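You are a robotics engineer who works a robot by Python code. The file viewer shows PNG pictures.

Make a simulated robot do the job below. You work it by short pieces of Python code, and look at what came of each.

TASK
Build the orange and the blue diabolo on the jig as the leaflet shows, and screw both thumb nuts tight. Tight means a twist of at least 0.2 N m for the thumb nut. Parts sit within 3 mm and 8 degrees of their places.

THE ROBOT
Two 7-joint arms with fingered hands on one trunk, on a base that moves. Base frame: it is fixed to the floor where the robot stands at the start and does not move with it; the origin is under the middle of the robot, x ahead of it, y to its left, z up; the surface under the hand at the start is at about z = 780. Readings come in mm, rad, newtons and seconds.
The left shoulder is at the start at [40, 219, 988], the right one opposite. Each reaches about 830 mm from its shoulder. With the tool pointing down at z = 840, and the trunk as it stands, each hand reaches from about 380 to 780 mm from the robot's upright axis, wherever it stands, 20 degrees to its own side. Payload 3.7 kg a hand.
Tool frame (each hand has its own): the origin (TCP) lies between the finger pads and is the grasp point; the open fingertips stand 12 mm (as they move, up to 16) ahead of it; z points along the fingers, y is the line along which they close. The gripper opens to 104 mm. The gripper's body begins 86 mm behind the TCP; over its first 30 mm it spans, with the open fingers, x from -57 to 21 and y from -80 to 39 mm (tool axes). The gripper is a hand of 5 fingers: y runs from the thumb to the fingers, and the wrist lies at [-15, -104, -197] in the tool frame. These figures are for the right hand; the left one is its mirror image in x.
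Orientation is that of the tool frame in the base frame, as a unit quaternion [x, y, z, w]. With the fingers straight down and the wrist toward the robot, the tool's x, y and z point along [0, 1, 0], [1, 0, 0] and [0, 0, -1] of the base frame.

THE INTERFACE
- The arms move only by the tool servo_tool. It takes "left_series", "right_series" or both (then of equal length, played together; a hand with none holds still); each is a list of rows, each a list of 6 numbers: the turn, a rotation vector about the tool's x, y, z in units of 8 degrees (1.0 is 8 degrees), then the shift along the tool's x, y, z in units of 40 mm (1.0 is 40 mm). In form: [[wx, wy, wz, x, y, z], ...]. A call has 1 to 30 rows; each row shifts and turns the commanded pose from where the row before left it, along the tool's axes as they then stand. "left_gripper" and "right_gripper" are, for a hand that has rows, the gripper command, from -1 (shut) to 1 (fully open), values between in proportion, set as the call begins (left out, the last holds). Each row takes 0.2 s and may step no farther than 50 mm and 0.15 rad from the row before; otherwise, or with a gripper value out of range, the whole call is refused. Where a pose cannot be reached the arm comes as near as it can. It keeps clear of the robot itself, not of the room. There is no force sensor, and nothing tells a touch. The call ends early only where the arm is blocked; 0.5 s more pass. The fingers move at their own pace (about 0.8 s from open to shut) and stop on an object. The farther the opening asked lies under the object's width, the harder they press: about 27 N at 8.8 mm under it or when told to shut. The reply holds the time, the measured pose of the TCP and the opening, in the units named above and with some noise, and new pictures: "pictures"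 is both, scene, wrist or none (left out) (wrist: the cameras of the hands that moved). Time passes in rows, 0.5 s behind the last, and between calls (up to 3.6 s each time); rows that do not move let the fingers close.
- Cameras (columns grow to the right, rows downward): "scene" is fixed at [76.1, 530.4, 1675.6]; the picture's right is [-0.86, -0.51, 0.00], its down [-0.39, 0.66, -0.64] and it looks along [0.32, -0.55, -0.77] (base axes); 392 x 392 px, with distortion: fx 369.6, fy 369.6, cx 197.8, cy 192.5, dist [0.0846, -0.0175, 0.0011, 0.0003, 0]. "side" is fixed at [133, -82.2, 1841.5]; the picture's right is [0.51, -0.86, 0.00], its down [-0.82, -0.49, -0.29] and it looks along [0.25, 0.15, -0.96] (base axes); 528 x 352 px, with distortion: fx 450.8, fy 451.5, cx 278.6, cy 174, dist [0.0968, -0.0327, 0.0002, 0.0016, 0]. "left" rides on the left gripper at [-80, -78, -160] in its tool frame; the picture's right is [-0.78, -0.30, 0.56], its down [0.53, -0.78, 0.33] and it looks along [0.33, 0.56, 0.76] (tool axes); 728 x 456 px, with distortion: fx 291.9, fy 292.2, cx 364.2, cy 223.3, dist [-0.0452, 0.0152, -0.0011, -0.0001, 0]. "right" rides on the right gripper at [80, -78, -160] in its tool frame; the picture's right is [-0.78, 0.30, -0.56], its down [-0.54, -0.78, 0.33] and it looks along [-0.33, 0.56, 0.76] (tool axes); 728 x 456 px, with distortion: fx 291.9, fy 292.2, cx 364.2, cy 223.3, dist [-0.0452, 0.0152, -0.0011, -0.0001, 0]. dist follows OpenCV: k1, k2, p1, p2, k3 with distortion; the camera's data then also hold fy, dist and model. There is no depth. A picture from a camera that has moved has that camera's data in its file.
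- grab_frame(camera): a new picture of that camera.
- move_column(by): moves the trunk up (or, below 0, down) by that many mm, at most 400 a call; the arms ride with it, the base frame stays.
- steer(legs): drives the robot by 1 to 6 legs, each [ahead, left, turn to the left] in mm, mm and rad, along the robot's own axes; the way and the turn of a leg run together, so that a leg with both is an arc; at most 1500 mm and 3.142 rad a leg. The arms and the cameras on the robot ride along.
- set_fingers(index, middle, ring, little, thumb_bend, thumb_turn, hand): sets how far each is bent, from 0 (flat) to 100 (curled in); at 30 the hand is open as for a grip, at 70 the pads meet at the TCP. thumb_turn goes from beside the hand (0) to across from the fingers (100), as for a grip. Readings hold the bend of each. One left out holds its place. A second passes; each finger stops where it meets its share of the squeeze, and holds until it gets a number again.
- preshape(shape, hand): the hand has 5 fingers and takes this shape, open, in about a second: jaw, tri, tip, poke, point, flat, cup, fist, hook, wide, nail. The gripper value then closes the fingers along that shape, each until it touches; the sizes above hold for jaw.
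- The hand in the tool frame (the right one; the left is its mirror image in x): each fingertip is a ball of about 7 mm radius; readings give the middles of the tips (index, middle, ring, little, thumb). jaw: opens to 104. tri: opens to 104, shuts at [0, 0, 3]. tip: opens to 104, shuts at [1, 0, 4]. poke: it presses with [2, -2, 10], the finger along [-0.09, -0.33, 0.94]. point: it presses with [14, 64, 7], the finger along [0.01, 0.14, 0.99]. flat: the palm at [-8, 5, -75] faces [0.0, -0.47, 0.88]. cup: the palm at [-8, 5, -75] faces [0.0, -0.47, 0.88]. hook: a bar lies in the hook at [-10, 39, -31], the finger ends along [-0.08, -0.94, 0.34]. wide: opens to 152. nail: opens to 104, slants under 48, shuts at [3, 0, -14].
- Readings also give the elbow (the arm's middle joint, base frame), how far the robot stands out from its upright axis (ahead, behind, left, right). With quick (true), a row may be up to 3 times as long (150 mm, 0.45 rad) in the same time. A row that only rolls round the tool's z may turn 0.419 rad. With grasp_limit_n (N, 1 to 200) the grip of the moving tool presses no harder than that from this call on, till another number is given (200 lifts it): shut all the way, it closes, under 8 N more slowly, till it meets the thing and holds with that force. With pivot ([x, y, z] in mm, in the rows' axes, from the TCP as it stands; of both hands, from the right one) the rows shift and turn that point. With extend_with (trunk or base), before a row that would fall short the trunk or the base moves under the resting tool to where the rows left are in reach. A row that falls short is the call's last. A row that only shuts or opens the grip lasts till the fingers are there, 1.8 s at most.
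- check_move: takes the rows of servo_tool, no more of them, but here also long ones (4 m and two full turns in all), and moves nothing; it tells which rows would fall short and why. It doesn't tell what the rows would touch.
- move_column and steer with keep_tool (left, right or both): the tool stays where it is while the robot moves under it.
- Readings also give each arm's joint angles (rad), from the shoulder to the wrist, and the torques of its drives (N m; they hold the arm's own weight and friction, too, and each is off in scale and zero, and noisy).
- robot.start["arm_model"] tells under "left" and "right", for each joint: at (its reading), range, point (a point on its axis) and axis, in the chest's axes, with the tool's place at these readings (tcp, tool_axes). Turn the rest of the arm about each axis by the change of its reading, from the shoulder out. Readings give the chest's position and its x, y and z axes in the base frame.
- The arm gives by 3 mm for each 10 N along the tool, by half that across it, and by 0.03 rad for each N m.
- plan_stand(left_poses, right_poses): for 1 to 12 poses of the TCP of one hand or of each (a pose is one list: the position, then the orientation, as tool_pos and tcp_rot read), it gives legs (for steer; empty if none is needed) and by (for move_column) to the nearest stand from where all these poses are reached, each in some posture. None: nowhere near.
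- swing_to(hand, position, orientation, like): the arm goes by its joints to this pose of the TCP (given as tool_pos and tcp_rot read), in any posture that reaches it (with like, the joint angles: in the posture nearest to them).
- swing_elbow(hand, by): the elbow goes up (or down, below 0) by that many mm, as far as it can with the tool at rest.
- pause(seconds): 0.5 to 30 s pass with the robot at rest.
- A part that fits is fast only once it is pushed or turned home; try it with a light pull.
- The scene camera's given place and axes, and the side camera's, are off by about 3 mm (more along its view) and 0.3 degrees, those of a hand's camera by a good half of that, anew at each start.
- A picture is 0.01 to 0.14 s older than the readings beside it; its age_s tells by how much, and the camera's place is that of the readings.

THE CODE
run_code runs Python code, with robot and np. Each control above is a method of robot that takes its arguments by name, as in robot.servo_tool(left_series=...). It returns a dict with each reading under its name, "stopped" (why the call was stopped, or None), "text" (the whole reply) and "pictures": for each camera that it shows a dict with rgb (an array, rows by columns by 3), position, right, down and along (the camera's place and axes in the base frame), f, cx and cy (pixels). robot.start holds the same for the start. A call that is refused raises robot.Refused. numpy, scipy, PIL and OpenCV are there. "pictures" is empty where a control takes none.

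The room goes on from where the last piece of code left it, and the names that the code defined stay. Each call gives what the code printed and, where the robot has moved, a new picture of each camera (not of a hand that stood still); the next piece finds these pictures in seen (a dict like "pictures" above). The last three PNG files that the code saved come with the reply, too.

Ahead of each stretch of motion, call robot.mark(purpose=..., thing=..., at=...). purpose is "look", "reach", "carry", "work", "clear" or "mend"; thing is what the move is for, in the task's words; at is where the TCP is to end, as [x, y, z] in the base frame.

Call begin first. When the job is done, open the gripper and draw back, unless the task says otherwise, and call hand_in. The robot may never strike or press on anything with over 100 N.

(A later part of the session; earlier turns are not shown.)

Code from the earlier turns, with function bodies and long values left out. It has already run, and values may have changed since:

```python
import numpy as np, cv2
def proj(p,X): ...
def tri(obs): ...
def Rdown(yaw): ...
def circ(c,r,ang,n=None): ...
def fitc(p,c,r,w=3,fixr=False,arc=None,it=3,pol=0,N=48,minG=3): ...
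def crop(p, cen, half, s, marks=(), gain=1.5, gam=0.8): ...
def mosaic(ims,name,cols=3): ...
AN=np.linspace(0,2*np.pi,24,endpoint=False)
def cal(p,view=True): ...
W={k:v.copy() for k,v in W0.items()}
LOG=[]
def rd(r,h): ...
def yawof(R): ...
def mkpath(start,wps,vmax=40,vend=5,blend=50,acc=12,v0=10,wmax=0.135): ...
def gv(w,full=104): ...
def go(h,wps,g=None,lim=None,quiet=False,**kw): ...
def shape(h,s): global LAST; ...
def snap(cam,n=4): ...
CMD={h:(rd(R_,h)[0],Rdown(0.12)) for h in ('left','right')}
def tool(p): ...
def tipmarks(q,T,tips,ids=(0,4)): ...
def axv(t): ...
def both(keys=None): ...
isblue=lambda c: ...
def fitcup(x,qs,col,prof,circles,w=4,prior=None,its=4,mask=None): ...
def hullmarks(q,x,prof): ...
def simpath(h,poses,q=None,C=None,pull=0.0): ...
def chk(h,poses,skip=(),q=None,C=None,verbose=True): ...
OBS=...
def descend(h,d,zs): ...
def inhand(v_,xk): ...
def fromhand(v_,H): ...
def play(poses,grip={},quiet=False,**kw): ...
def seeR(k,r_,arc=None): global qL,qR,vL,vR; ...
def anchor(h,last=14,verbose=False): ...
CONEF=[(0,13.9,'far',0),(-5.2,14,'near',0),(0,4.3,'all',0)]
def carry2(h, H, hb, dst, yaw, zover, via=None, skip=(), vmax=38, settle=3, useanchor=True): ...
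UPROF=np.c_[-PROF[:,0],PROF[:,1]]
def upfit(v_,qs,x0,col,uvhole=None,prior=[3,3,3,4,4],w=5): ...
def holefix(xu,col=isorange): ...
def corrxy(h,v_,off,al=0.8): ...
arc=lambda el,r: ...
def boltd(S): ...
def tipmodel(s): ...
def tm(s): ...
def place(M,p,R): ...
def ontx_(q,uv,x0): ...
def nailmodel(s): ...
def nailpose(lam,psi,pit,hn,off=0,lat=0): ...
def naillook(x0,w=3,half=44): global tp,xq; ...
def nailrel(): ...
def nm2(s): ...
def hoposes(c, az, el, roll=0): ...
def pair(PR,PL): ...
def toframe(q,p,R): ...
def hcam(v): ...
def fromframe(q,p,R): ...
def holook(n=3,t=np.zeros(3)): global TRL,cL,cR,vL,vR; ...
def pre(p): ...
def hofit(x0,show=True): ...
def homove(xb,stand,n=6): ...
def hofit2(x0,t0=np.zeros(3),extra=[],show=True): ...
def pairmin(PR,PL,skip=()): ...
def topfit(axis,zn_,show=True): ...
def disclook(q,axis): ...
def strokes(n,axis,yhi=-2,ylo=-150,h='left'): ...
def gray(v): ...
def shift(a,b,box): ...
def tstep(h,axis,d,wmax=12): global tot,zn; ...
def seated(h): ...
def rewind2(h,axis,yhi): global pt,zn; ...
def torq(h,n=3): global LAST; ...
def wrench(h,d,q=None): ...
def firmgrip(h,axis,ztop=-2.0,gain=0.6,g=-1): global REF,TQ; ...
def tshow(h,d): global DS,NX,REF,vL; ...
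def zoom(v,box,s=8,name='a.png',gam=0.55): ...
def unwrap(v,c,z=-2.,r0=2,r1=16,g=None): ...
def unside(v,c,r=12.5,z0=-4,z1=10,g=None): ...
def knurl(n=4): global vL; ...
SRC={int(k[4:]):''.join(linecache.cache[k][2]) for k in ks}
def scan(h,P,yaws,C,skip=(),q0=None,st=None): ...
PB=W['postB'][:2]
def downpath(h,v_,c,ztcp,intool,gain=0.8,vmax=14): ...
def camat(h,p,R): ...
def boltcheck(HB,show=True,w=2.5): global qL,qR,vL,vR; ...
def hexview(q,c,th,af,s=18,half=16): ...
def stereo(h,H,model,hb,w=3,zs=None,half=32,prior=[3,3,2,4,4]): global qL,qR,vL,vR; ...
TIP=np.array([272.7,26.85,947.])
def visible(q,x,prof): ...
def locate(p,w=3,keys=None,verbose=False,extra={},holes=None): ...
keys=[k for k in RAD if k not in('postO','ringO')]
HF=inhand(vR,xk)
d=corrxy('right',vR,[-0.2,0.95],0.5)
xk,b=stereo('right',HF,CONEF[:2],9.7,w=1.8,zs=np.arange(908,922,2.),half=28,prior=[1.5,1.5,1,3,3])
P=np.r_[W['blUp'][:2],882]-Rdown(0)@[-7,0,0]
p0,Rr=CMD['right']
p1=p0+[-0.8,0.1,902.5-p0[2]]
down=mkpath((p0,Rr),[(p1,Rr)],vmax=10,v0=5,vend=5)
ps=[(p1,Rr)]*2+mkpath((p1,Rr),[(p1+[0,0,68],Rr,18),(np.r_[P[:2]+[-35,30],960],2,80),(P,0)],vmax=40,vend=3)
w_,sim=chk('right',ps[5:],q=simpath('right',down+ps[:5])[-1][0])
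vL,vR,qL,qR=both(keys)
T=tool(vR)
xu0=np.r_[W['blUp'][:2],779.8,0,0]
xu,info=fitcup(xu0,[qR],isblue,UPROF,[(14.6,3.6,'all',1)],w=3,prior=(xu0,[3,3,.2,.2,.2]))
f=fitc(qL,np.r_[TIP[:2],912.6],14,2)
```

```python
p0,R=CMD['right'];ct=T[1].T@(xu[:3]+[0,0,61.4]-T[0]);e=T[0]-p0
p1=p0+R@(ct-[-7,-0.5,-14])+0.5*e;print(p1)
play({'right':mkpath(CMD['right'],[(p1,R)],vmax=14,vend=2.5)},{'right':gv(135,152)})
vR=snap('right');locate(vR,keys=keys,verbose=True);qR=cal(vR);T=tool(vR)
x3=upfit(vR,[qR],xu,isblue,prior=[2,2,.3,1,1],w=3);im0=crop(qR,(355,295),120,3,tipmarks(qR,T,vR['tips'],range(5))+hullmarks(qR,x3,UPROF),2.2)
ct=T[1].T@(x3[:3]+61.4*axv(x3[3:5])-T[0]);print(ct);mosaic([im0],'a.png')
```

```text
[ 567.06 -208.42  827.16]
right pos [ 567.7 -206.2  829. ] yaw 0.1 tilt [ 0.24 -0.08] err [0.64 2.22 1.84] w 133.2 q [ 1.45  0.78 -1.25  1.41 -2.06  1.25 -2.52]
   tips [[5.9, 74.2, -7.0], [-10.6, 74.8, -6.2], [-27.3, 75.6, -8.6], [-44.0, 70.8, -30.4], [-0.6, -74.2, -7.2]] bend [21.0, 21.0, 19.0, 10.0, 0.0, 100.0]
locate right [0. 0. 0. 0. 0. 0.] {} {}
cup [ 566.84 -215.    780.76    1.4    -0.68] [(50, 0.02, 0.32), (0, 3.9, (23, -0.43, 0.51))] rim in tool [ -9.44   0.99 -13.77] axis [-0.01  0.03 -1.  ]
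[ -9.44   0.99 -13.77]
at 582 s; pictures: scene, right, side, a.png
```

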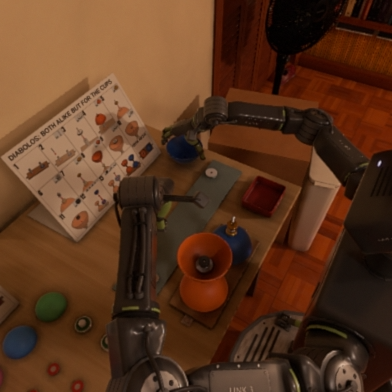

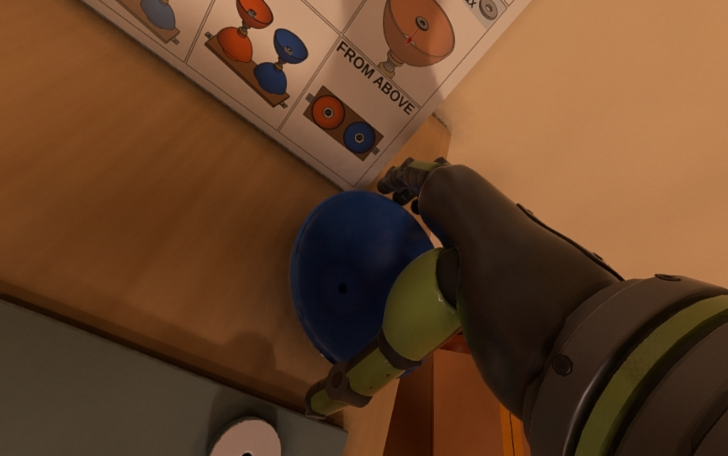

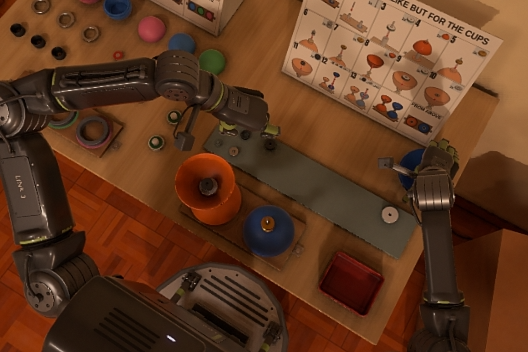

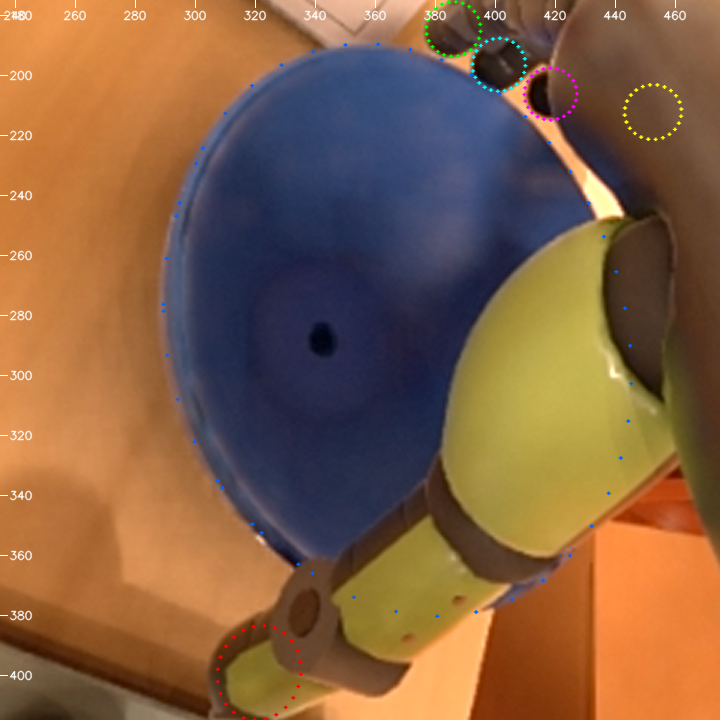

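```python
p0,R=CMD['right'];p1=p0+R@np.array([-0.7,0.3,0])
play({'right':[(p1,R)]},{'right':-1},grasp_limit_n=7)
vR=snap('right');locate(vR,keys=keys);qR=cal(vR);T=tool(vR)
x4=upfit(vR,[qR],xu,isblue,prior=[4,4,1,4,4],w=6)
ct=T[1].T@(x4[:3]+61.4*axv(x4[3:5])-T[0])
mosaic([crop(qR,(355,295),120,3,tipmarks(qR,T,vR['tips'],range(5))+hullmarks(qR,x4,UPROF),2.2)],'a.png')
```

```text
right pos [ 566.8 -207.5  827.4] yaw 0.1 tilt [ 0.24 -0.08] err [-0.56  1.62  0.24] w 114.6 q [ 1.45  0.78 -1.25  1.41 -2.06  1.25 -2.53]
   tips [[6.1, 66.1, -1.2], [-11.6, 59.9, 4.0], [-27.3, 58.0, -0.6], [-43.5, 54.9, -18.7], [0.5, -70.1, -4.3]] bend [26.0, 30.0, 31.0, 33.0, 1.0, 97.0]
cup [ 564.84 -214.08  781.27    1.01   -1.89] [(56, -0.0, 0.32), (0, 3.9, (24, 0.1, 0.17))] rim in tool [ -9.3   -2.17 -14.08] axis [-0.03  0.02 -1.  ]
at 583 s; pictures: scene, right, side, a.png
```

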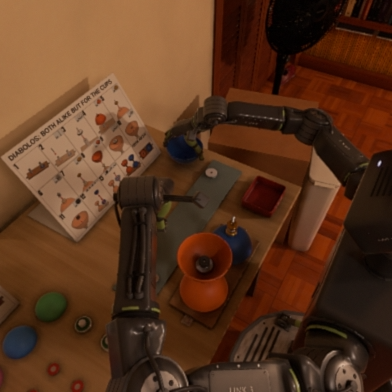

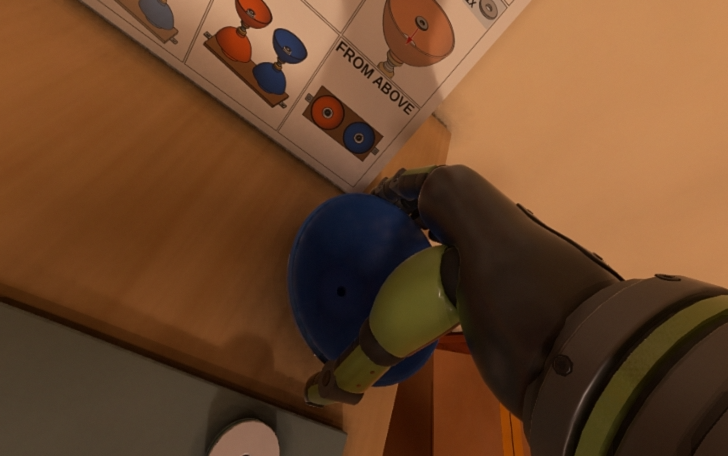

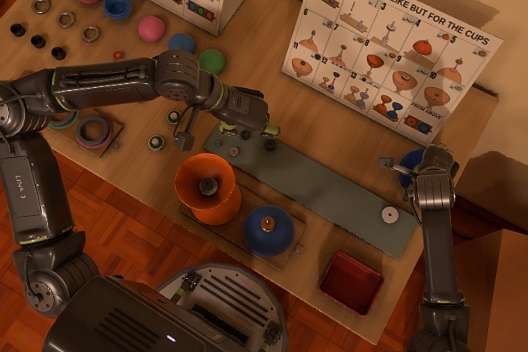

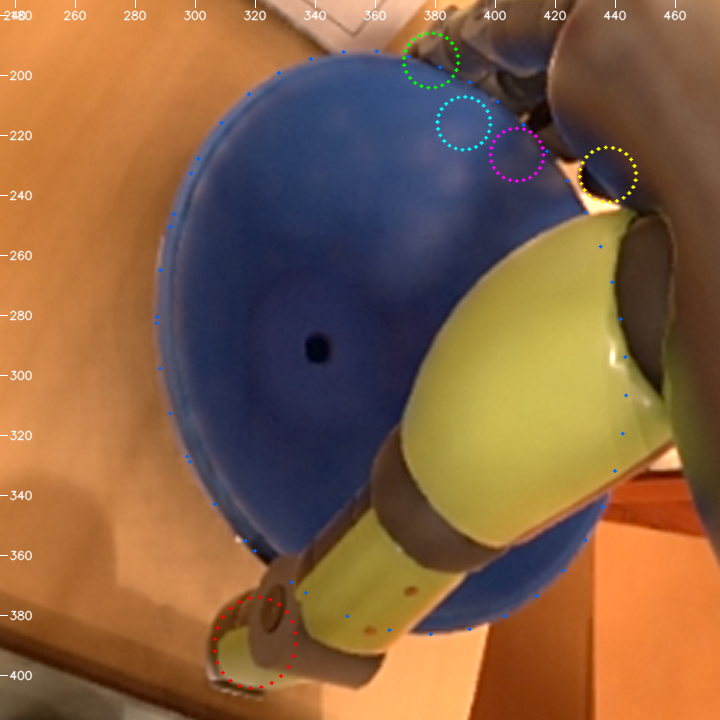

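```python
p0,R=CMD['right']
robot.mark(purpose='carry',thing='blue cup, open side up, onto the blue bolt',at=[268,32,966])
play({'right':[(p0,R)]*4+[(p0+[0,0,z],R) for z in (1.5,4,6.5,8,8)]},{'right':-1},grasp_limit_n=12)
vR=snap('right');locate(vR,keys=keys);qR=cal(vR);T=tool(vR)
x6=upfit(vR,[qR],x4+[0,0,8,0,0],isblue,prior=[4,4,4,5,5],w=6)
mosaic([crop(qR,(355,295),120,3,tipmarks(qR,T,vR['tips'],range(5))+hullmarks(qR,x6,UPROF),2.2)],'a.png')
```

```text
right pos [ 567.5 -207.5  835.2] yaw 0.1 tilt [ 0.08 -0.08] err [0.14 1.62 0.04] w 110.5 q [ 1.47  0.78 -1.25  1.41 -2.05  1.26 -2.53]
   tips [[5.9, 63.7, -1.7], [-10.6, 61.2, 2.3], [-27.5, 61.2, -0.5], [-43.5, 54.9, -18.7], [-1.7, -64.9, -1.1]] bend [28.0, 29.0, 29.0, 33.0, 37.0, 97.0]
cup [ 568.19 -218.81  788.1    -0.05    1.67] [(56, 0.02, 0.32), (0, 3.9, (23, -0.37, 0.37))] rim in tool [ -9.64   0.66 -12.93] axis [ 0.03 -0.   -1.  ]
at 586 s; pictures: scene, right, side, a.png
```

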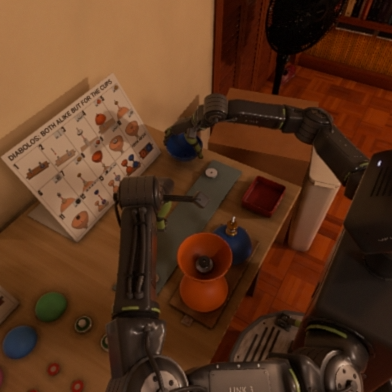

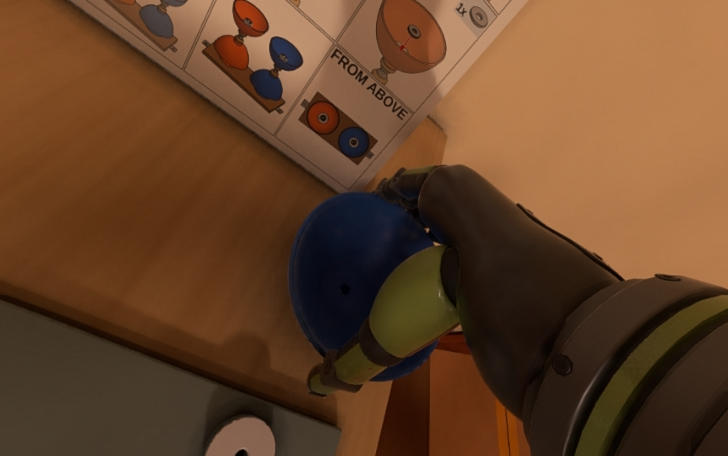

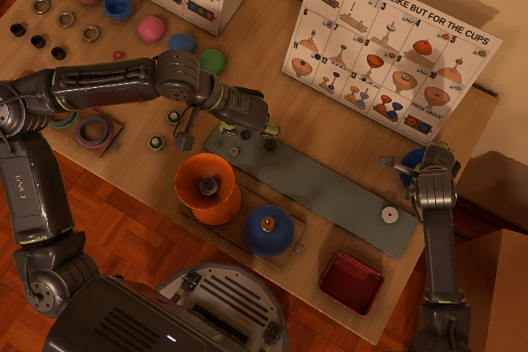

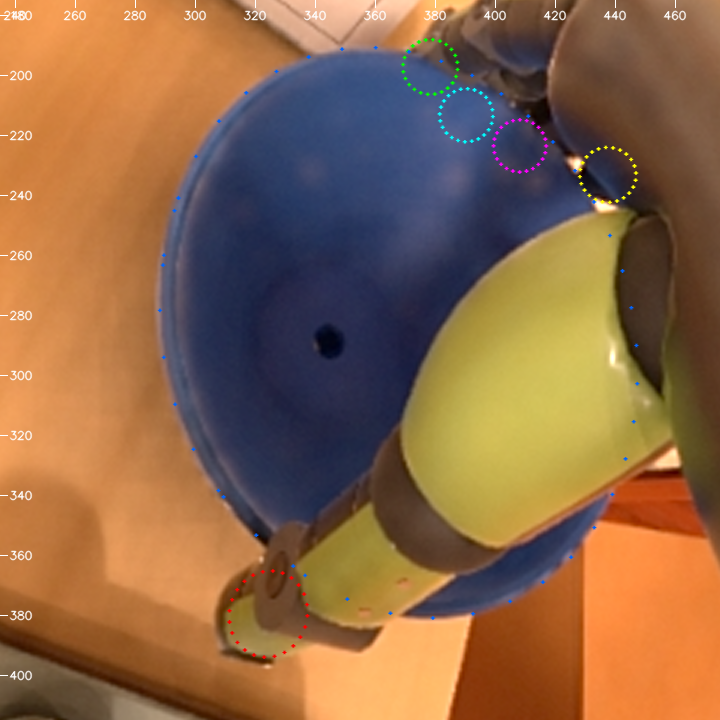

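```python
Hc=inhand(vR,x6);p0,R=CMD['right']
go('right',[(p0+[-8,5,28],3)],vmax=12,vend=5,quiet=False)
vR=snap('right');locate(vR,keys=keys);qR=cal(vR);T=tool(vR)
x7=upfit(vR,[qR],fromhand(vR,Hc),isblue,prior=[4,4,4,5,5],w=6)
mosaic([crop(qR,(355,295),120,3,tipmarks(qR,T,vR['tips'],range(5))+hullmarks(qR,x7,UPROF),2.2)],'a.png')
```

```text
right pos [ 558.7 -202.3  864.2] yaw 3.2 tilt [-0.08  0.08] err [-0.66  1.82  1.04] w 110.6 q [ 1.51  0.78 -1.23  1.42 -2.    1.31 -2.59]
   tips [[5.9, 63.7, -1.7], [-10.9, 61.7, 2.6], [-27.8, 60.3, 0.1], [-43.5, 54.9, -18.7], [1.5, -65.0, -1.2]] bend [28.0, 29.0, 30.0, 33.0, 37.0, 96.0]
cup [ 560.96 -211.75  815.96   -0.33    0.89] [(57, 0.01, 0.1), (0, 3.9, (24, -0.55, 0.55))] rim in tool [ -9.05   0.36 -12.05] axis [ 0.02 -0.   -1.  ]
at 587 s; pictures: scene, right, side, a.png
```

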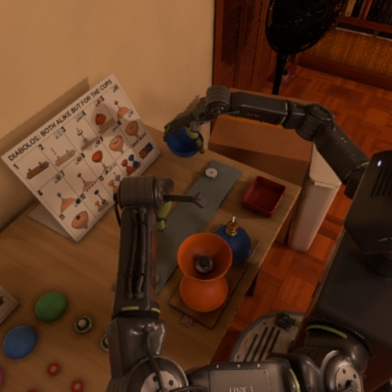

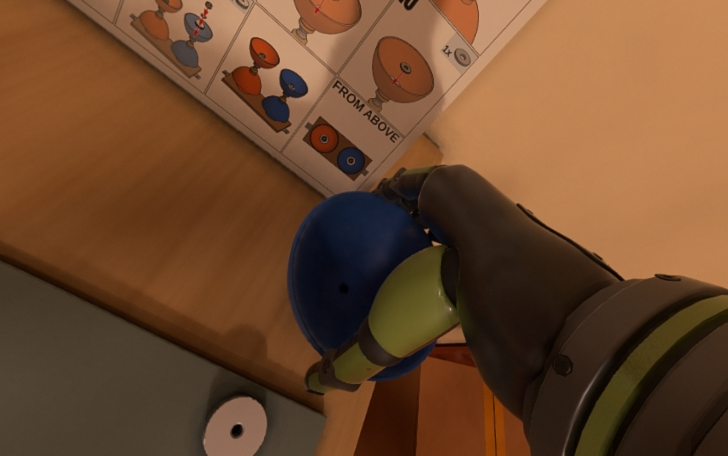

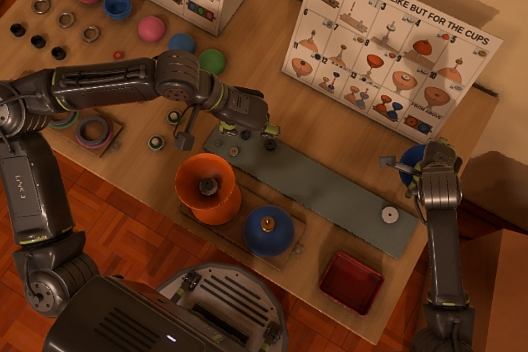

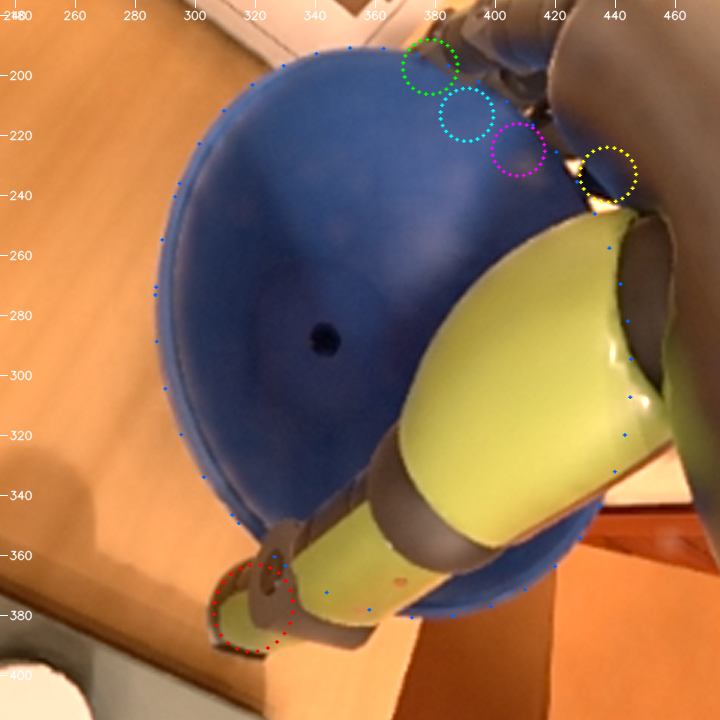

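```python
Hc=inhand(vR,x7);del OBS['blUp']
TIP=np.array([272.75,26.85,947.])
ps,w_=carry2('right',Hc,0,TIP+[0,0,5],30,1022,via=[([490,-150,1012],14,90)],vmax=30)
print([(p[0].round().tolist()) for p in ps])
assert min(v[0] for v in w_.values())>15
play({'right':ps})
vL,vR,qL,qR=both(keys);print(list(vL['obs']),vL['hull'],list(vR['obs']),vR['hull'])
xu=upfit(vR,[qR,qL],fromhand(vR,Hc),isblue,prior=[3,3,3,3,3],w=4);print('off',xu[:3]-TIP,'tcp',tool(vR)[0],CMD['right'][0])
im=[crop(qR,(355,295),120,2.5,hullmarks(qR,xu,UPROF),1.8),crop(qL,proj(qL,xu[:3]+[0,0,20])[0],130,2.3,hullmarks(qL,xu,UPROF),1.8)];mosaic(im,'b.png')
xu=holefix(xu,isblue)
```

```text
right rows 21 ikerr 0.0 margin 0.33 {'arm': (74,), 'B': (82, 20, 43), 'O': (86, 20, 43), 'table': (97, 0, 7)}
[[553.0, -198.0, 877.0], [542.0, -190.0, 900.0], [531.0, -181.0, 925.0], [518.0, -172.0, 950.0], [504.0, -160.0, 972.0], [486.0, -146.0, 991.0], [466.0, -129.0, 1004.0], [444.0, -111.0, 1012.0], [421.0, -93.0, 1015.0], [399.0, -74.0, 1016.0], [376.0, -55.0, 1017.0], [354.0, -37.0, 1018.0], [331.0, -18.0, 1019.0], [309.0, 1.0, 1020.0], [288.0, 18.0, 1021.0], [273.0, 31.0, 1021.0], [268.0, 35.0, 1011.0], [268.0, 35.0, 1005.0], [268.0, 35.0, 1004.0], [268.0, 35.0, 1003.0], [268.0, 35.0, 1002.0]]
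right pos [ 266.5   35.1 1000.9] yaw 30.0 tilt [-0.78  0.71] err [-1.26  0.43 -0.62] w 108.9 q [ 1.89  0.52 -1.05  2.16 -1.54  1.7  -1.98]
   tips [[5.9, 64.9, 0.9], [-11.3, 60.4, 4.8], [-27.2, 59.6, 0.2], [-43.5, 54.9, -18.7], [1.5, -65.0, -1.2]] bend [27.0, 29.0, 30.0, 33.0, 37.0, 96.0]
['w4', 'sw2', 'nut1'] {'Oup': 25, 'Blow': 19} ['w4', 'nut1'] {'Olow': 49, 'Oup': 61, 'Blow': 30}
cup [274.31  26.4  951.67  -0.62   0.83] [(40, -0.22, 0.29), (15, 0.15, 0.18), (0, 3.9, (21, -0.12, 0.19))] rim in tool [ -8.97   0.3  -12.12] axis [ 0.04 -0.01 -1.  ]
off [ 1.56 -0.45  4.67] tcp [ 268.71   35.03 1001.11] [ 267.76   34.67 1001.52]
   (array([274.  ,  26.61, 966.27]), np.float64(4.085165632861401), np.float64(0.25107921723477256), 32)
   (array([274.96,  27.17, 966.27]), np.float64(4.300486121464783), np.float64(0.18399933075868963), 32)
hole [274.82  26.3  964.98] [0.14 0.02 0.09 0.08] from hole [ 2.28 -0.76  3.38] joint [ 1.9  -0.39  4.34] [-0.81  0.83] [(40, -0.17, 0.35), (15, 0.14, 0.28), (0, 3.9, (22, 0.01, 0.19)), (1, 3.9, (20, -0.26, 0.43))]
at 592 s; pictures: scene, right, side, b.png, a.png
```

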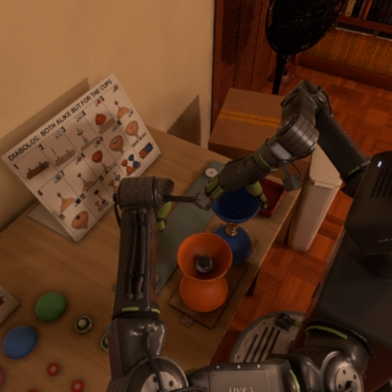

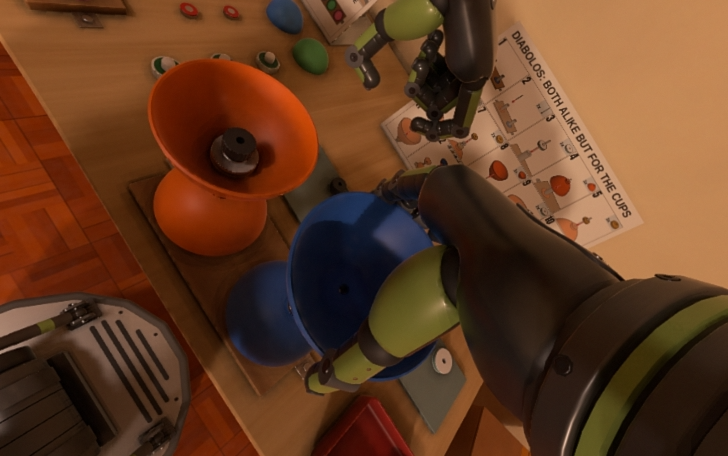

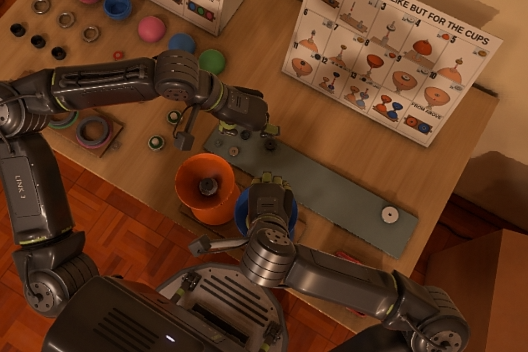

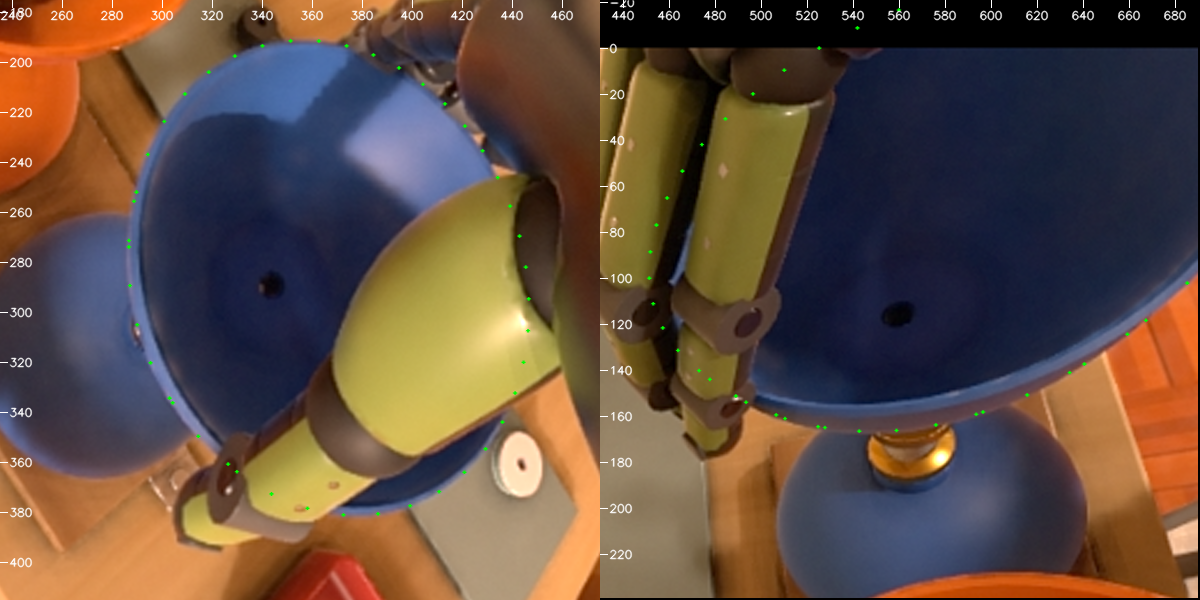

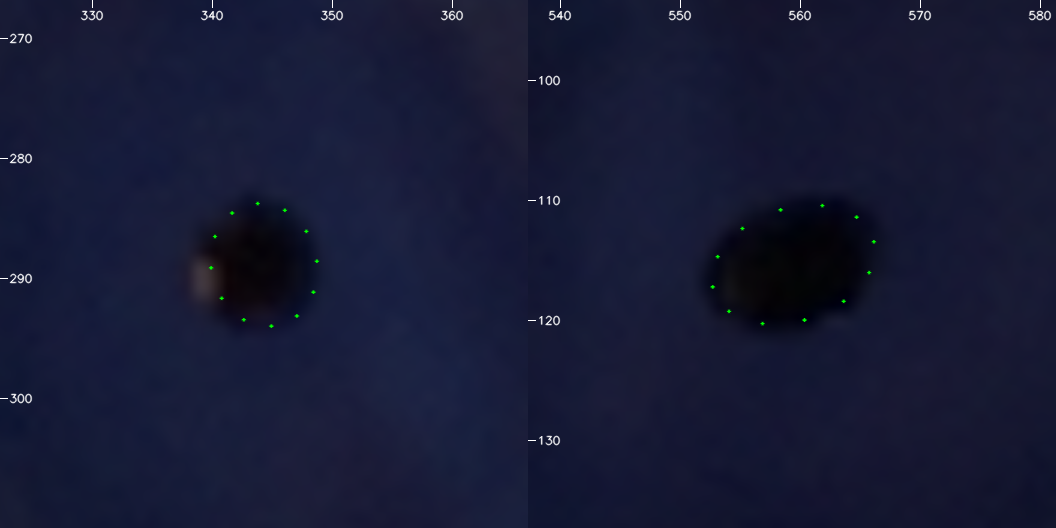

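```python
Hc=inhand(vR,xu)
descend('right',[-1.6,0.7],(0,0.4,1.8,4,6.5,9.5))
vL,vR,qL,qR=both(keys)
xu=holefix(fromhand(vR,Hc),isblue);print(inhand(vR,xu),Hc,tool(vR)[0],CMD['right'][0])
```

```text
right pos [264.8  35.8 990.5] yaw 30.0 tilt [-0.78  0.71] err [-1.36  0.43 -1.52] w 108.9 q [ 1.87  0.52 -1.06  2.19 -1.56  1.69 -1.96]
   tips [[5.9, 64.9, 0.9], [-11.3, 60.4, 4.8], [-27.2, 59.6, 0.2], [-43.5, 54.9, -18.7], [1.5, -65.0, -1.2]] bend [27.0, 29.0, 30.0, 33.0, 37.0, 96.0]
   (array([271.82,  27.31, 955.37]), np.float64(4.395241683021955), np.float64(0.1172638615236922), 30)
   (array([272.42,  27.14, 955.37]), np.float64(4.42046454573122), np.float64(0.08534723941734881), 32)
hole [272.3   27.02 954.9 ] [0.33 0.07 0.2  0.22] from hole [-0.3   0.04 -6.7 ] joint [-0.78  0.56 -5.59] [-0.6   0.54] [(41, -0.17, 0.31), (25, -0.02, 0.23), (0, 3.9, (23, -0.59, 0.6)), (1, 3.9, (19, -0.21, 0.31))]
(array([-11.18,   1.  ,  49.97]), array([ 0.03, -0.01, -1.  ])) (array([-11.54,   1.22,  50.04]), array([ 0.04, -0.01, -1.  ])) [266.4   35.74 991.01] [266.16  35.37 992.02]
at 593 s; pictures: scene, right, side, a.png
```

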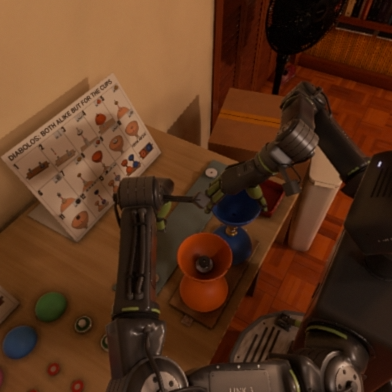

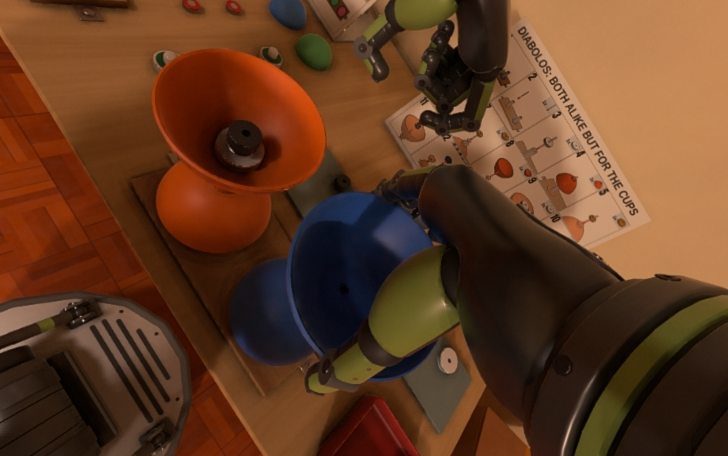

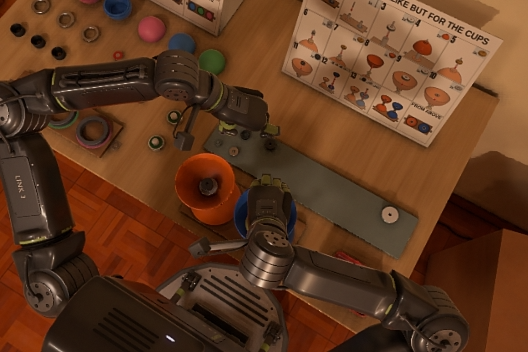

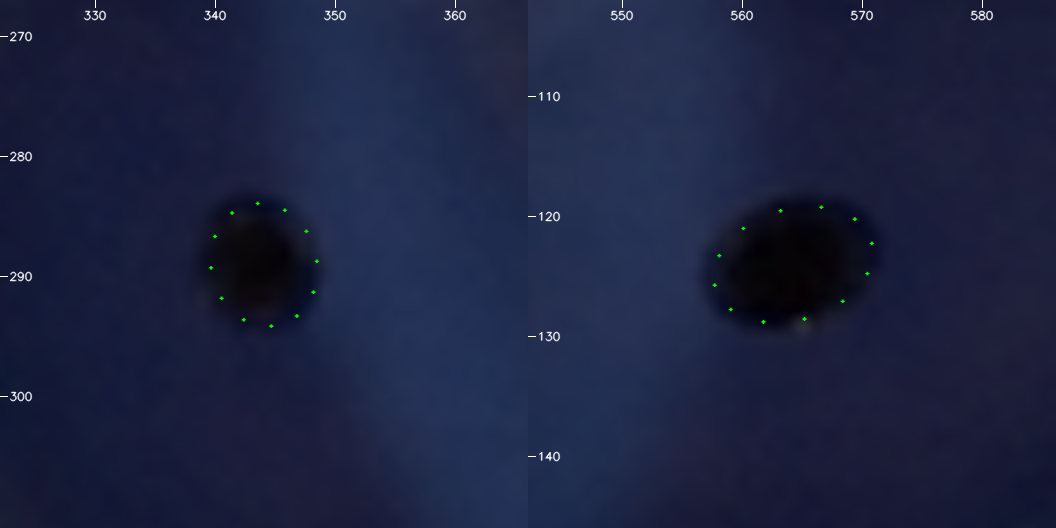

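```python
descend('right',[0.4,-0.3],(3,8,13,18,22,25,26.8))
vL,vR,qL,qR=both(keys)
xu=upfit(vR,[qR,qL],fromhand(vR,Hc),isblue,prior=[1,1,1,1,1],w=2.5);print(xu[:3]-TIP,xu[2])
mosaic([crop(q,proj(q,xu[:3]+[0,0,20])[0],45,6,[proj(q,TIP)],2.2) for q in(qR,qL)],'a.png')
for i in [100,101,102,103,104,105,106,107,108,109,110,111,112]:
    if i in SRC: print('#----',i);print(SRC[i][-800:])
```

```text
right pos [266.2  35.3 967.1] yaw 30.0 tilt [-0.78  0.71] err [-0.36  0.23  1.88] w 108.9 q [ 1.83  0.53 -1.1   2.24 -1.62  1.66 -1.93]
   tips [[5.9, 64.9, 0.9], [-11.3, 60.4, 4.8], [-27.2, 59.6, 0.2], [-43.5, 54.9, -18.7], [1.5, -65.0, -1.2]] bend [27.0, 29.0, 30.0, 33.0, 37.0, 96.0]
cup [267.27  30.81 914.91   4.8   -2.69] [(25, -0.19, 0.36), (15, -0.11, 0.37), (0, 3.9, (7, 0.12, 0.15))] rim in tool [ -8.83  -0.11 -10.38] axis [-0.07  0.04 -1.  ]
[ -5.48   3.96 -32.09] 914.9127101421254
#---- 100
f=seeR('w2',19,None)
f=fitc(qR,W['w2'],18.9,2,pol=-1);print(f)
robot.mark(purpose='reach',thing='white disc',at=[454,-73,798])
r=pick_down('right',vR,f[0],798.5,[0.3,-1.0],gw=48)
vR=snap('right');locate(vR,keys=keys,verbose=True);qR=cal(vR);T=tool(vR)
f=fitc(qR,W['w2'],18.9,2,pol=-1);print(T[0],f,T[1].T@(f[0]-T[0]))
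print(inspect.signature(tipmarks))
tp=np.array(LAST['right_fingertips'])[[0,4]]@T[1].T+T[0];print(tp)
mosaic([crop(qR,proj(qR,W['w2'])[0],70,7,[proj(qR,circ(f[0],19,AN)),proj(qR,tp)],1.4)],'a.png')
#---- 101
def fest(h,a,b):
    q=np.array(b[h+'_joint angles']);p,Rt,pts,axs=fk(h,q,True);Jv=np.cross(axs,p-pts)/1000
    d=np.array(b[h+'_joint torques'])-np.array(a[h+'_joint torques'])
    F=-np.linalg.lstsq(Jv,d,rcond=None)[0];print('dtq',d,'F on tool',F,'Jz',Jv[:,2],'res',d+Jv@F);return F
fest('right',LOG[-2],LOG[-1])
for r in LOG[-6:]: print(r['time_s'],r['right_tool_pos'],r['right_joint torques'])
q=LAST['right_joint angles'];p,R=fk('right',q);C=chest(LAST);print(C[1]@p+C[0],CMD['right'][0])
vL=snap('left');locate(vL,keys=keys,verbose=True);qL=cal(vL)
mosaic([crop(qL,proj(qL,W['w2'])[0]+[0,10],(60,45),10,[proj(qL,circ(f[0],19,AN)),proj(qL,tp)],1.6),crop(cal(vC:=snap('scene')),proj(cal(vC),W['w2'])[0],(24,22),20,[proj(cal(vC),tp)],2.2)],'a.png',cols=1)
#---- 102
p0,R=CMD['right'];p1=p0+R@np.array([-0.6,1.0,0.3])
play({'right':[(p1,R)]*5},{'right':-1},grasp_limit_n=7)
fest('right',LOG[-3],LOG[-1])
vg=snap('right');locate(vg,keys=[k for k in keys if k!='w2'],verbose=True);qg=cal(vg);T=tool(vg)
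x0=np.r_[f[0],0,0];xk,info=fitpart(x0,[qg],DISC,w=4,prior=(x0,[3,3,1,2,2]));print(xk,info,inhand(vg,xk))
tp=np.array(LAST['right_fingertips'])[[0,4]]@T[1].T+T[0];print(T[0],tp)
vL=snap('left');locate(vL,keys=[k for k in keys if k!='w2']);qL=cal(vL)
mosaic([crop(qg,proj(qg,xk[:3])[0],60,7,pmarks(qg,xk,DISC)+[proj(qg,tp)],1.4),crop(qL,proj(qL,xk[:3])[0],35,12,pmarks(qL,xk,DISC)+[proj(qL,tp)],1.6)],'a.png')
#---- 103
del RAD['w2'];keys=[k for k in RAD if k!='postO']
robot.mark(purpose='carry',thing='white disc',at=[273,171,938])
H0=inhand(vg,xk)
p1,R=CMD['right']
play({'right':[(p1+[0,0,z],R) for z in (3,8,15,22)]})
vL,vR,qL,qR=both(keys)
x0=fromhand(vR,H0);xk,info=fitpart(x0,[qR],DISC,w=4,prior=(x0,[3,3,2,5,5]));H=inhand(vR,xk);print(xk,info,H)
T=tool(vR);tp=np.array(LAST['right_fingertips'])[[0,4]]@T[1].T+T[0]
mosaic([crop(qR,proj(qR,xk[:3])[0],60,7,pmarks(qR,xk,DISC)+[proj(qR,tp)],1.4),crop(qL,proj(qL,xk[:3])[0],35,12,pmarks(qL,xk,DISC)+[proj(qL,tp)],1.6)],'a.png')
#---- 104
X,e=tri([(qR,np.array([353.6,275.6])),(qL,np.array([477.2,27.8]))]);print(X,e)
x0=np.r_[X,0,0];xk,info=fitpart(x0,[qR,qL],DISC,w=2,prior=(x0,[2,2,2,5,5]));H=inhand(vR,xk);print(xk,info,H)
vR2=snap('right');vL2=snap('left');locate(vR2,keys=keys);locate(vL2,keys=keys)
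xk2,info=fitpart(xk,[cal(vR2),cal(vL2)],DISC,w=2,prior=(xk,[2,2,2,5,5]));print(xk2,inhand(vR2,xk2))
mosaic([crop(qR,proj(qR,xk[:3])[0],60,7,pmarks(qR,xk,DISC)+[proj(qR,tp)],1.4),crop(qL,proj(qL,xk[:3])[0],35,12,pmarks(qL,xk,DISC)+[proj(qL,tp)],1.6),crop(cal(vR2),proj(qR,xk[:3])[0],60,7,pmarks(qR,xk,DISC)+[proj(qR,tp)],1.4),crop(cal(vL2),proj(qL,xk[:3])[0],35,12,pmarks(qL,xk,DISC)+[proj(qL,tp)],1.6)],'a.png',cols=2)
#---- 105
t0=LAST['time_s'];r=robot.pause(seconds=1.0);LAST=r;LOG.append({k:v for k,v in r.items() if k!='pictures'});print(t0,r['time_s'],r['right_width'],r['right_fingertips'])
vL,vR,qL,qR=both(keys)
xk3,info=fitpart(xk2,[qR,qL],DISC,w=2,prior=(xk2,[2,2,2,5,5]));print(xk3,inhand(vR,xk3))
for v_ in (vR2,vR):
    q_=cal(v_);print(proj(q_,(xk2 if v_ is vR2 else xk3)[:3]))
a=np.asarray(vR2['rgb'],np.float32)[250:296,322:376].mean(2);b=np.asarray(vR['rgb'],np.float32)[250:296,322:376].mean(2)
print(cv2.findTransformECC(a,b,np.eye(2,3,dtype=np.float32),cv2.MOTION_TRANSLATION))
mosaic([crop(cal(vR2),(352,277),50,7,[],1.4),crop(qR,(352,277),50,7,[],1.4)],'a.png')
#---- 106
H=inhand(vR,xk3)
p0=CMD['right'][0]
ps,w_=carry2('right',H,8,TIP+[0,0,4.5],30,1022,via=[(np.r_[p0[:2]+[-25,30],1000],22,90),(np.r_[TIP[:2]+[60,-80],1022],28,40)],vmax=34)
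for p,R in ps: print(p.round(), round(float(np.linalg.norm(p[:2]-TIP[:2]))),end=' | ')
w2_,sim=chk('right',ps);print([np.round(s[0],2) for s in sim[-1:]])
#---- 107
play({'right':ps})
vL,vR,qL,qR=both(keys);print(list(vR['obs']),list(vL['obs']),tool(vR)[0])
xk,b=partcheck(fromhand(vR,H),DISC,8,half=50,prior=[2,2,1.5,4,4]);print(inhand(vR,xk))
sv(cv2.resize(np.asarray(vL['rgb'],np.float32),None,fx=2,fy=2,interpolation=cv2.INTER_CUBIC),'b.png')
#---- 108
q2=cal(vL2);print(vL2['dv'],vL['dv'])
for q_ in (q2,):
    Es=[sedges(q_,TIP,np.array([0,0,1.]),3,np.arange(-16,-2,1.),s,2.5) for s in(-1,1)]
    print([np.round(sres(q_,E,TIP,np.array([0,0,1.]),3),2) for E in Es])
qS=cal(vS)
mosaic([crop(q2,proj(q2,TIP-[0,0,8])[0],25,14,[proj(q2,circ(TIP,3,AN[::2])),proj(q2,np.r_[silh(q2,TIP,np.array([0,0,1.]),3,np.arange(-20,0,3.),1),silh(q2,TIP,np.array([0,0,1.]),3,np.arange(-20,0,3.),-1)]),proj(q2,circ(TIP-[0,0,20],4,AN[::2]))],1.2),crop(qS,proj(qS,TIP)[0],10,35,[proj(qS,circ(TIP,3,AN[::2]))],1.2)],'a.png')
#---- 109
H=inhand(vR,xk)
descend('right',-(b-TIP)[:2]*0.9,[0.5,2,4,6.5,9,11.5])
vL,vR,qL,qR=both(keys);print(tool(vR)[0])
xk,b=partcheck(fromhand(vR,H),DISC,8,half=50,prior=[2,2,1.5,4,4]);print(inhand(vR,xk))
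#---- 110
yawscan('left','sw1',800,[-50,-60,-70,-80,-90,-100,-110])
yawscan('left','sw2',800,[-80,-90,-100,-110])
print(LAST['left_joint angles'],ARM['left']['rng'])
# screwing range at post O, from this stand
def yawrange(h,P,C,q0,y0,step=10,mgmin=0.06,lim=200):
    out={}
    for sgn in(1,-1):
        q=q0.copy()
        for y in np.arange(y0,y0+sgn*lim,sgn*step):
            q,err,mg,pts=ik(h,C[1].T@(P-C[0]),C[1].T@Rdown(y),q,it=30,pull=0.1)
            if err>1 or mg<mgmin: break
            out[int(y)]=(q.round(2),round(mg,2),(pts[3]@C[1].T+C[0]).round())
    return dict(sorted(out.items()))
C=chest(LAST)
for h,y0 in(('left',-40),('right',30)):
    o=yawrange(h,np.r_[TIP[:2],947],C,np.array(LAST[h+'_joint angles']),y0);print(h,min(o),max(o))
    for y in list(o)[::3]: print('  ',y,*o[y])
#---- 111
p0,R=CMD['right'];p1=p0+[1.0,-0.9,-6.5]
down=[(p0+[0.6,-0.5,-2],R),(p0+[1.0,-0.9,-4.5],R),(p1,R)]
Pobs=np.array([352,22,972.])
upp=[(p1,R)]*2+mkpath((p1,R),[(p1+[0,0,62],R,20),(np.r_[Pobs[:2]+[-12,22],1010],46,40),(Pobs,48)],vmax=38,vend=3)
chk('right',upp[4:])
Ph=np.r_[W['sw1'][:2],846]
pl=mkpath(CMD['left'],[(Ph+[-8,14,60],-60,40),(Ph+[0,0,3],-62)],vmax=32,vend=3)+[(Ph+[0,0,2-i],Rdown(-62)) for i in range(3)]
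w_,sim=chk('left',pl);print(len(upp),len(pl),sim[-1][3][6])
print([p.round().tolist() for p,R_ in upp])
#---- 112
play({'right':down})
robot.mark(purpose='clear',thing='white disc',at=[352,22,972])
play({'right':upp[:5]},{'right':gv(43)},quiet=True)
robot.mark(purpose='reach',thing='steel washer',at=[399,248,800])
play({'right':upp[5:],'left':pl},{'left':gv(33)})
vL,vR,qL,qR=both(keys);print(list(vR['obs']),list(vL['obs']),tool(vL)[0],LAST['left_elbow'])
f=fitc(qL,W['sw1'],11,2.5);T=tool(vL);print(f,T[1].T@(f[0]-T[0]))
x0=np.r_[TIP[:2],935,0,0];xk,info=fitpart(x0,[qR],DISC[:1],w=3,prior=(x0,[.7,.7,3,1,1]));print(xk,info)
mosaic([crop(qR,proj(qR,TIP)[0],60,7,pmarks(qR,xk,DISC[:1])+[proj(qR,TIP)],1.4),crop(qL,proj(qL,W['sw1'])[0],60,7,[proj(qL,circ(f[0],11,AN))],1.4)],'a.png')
at 595 s; pictures: scene, right, side, a.png
```

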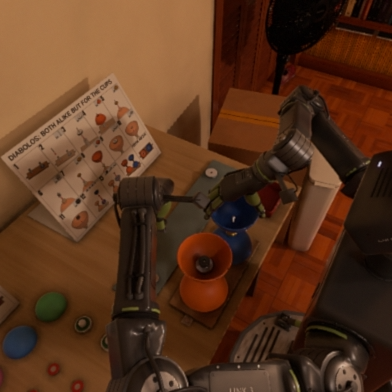

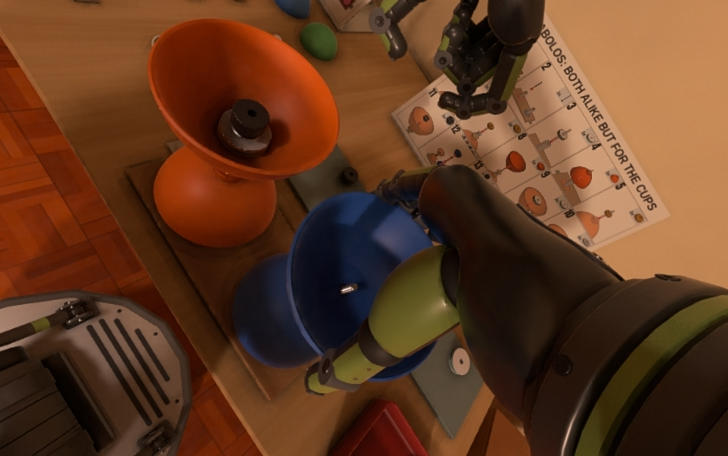

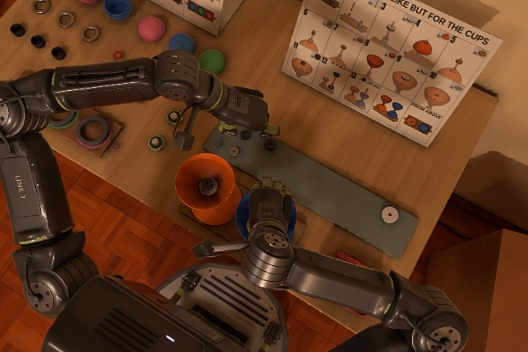

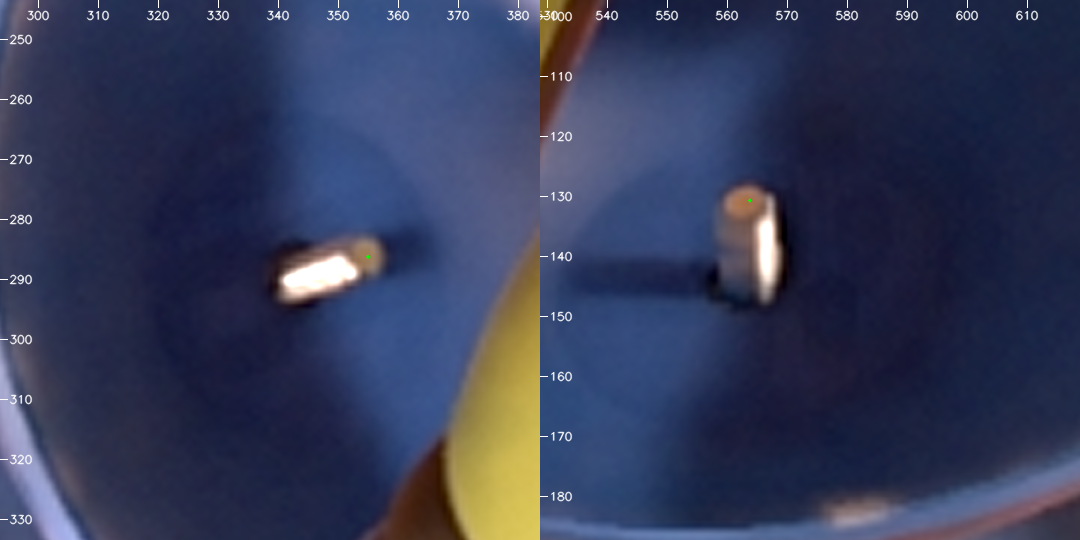

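```python
print(tri([(qR,np.array([354.9,286.0])),(qL,np.array([563.0,130.8]))]))
OBS['B']=(PB,'full')
p0,R=CMD['right'];p1=p0+[0,0,-1.5];P=np.r_[W['w4'][:2],842]-Rdown(8)@[0.3,-1.0,0]
ps=[(p1,R)]*2+mkpath((p1,R),[(p1+[0,0,62],R,18),(P+[-45,55,175],14,80),(P,8)],vmax=38,vend=4)
w_,sim=chk('right',ps[5:],q=simpath('right',ps[:5])[-1][0]);print([p[0].round().tolist() for p in ps[:9]])
assert min(v[0] for v in w_.values())>12
robot.mark(purpose='reach',thing='second white disc for the blue diabolo',at=[454,-197,798])
play({'right':ps},{'right':gv(138,152)})
shape('right','tip')
f=seeR('w4',19);f=fitc(qR,W['w4'],18.9,2,pol=-1);print(f)
xu,info=fitcup(np.r_[TIP[:2],912.6,0,0],[qL,cal(snap('side',3)),cal(snap('scene',3))],isblue,UPROF,[],w=3,prior=(np.r_[TIP[:2],912.6,0,0],[1,1,3,2,2]));print(xu,info)
mosaic([crop(qL,proj(qL,np.r_[TIP[:2],930])[0],120,3,hullmarks(qL,xu,UPROF)+[proj(qL,TIP)],1.8),crop(qR,(345,285),80,4.5,[proj(qR,circ(f[0],19,AN))],1.6)],'a.png')
```

```text
(array([273.06,  26.79, 946.65]), array([0.12, 0.03, 0.08, 0.09]))
right rows 12 ikerr 0.0 margin 0.30 {'B': (75, 0, 43), 'table': (89, 11, 7), 'arm': (89,), 'O': (147, 0, 43)}
[[267.0, 35.0, 964.0], [267.0, 35.0, 964.0], [267.0, 35.0, 980.0], [267.0, 35.0, 1007.0], [283.0, 15.0, 1025.0], [307.0, -14.0, 1023.0], [331.0, -44.0, 1022.0], [354.0, -73.0, 1020.0], [378.0, -102.0, 1016.0]]
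right pos [ 454.4 -197.7  841.2] yaw 8.3 tilt [-0.09  0.07] err [-0.67 -0.85 -0.8 ] w 140.1 q [ 1.42  1.05 -1.2   1.9  -1.97  1.32 -2.45]
   tips [[6.0, 75.4, -7.8], [-11.3, 76.8, -6.8], [-28.7, 76.1, -11.2], [-44.5, 71.3, -30.0], [-0.2, -77.1, -8.7]] bend [20.0, 20.0, 18.0, 10.0, 0.0, 100.0]
right pos [ 454.4 -197.7  841.3] yaw 8.3 tilt [-0.09  0.07] err [-0.67 -0.85 -0.7 ] w 98.1 q [ 1.42  1.05 -1.2   1.9  -1.97  1.32 -2.45]
   tips [[0.2, 59.7, 2.1], [-9.2, -2.4, -43.0], [-26.1, -6.8, -51.2], [-37.1, -9.2, -57.0], [1.2, -59.9, 0.6]] bend [30.0, 90.0, 93.0, 93.0, 35.0, 97.0]
[] [ 454.49 -195.64  843.17] (array([ 453.7 , -196.91,  796.43]), np.float64(19.214050842109067), np.float64(0.19136669811854456), 48) [-1.14 -0.88 46.74]
(array([ 453.71, -196.91,  796.43]), np.float64(19.213682497852616), np.float64(0.1966282444759589), 48)
[273.62  26.11 911.17  -0.74   0.19] [(67, 0.01, 0.25), (67, 0.09, 0.38), (77, 0.21, 0.41)]
at 600 s; pictures: scene, right, side, a.png
```

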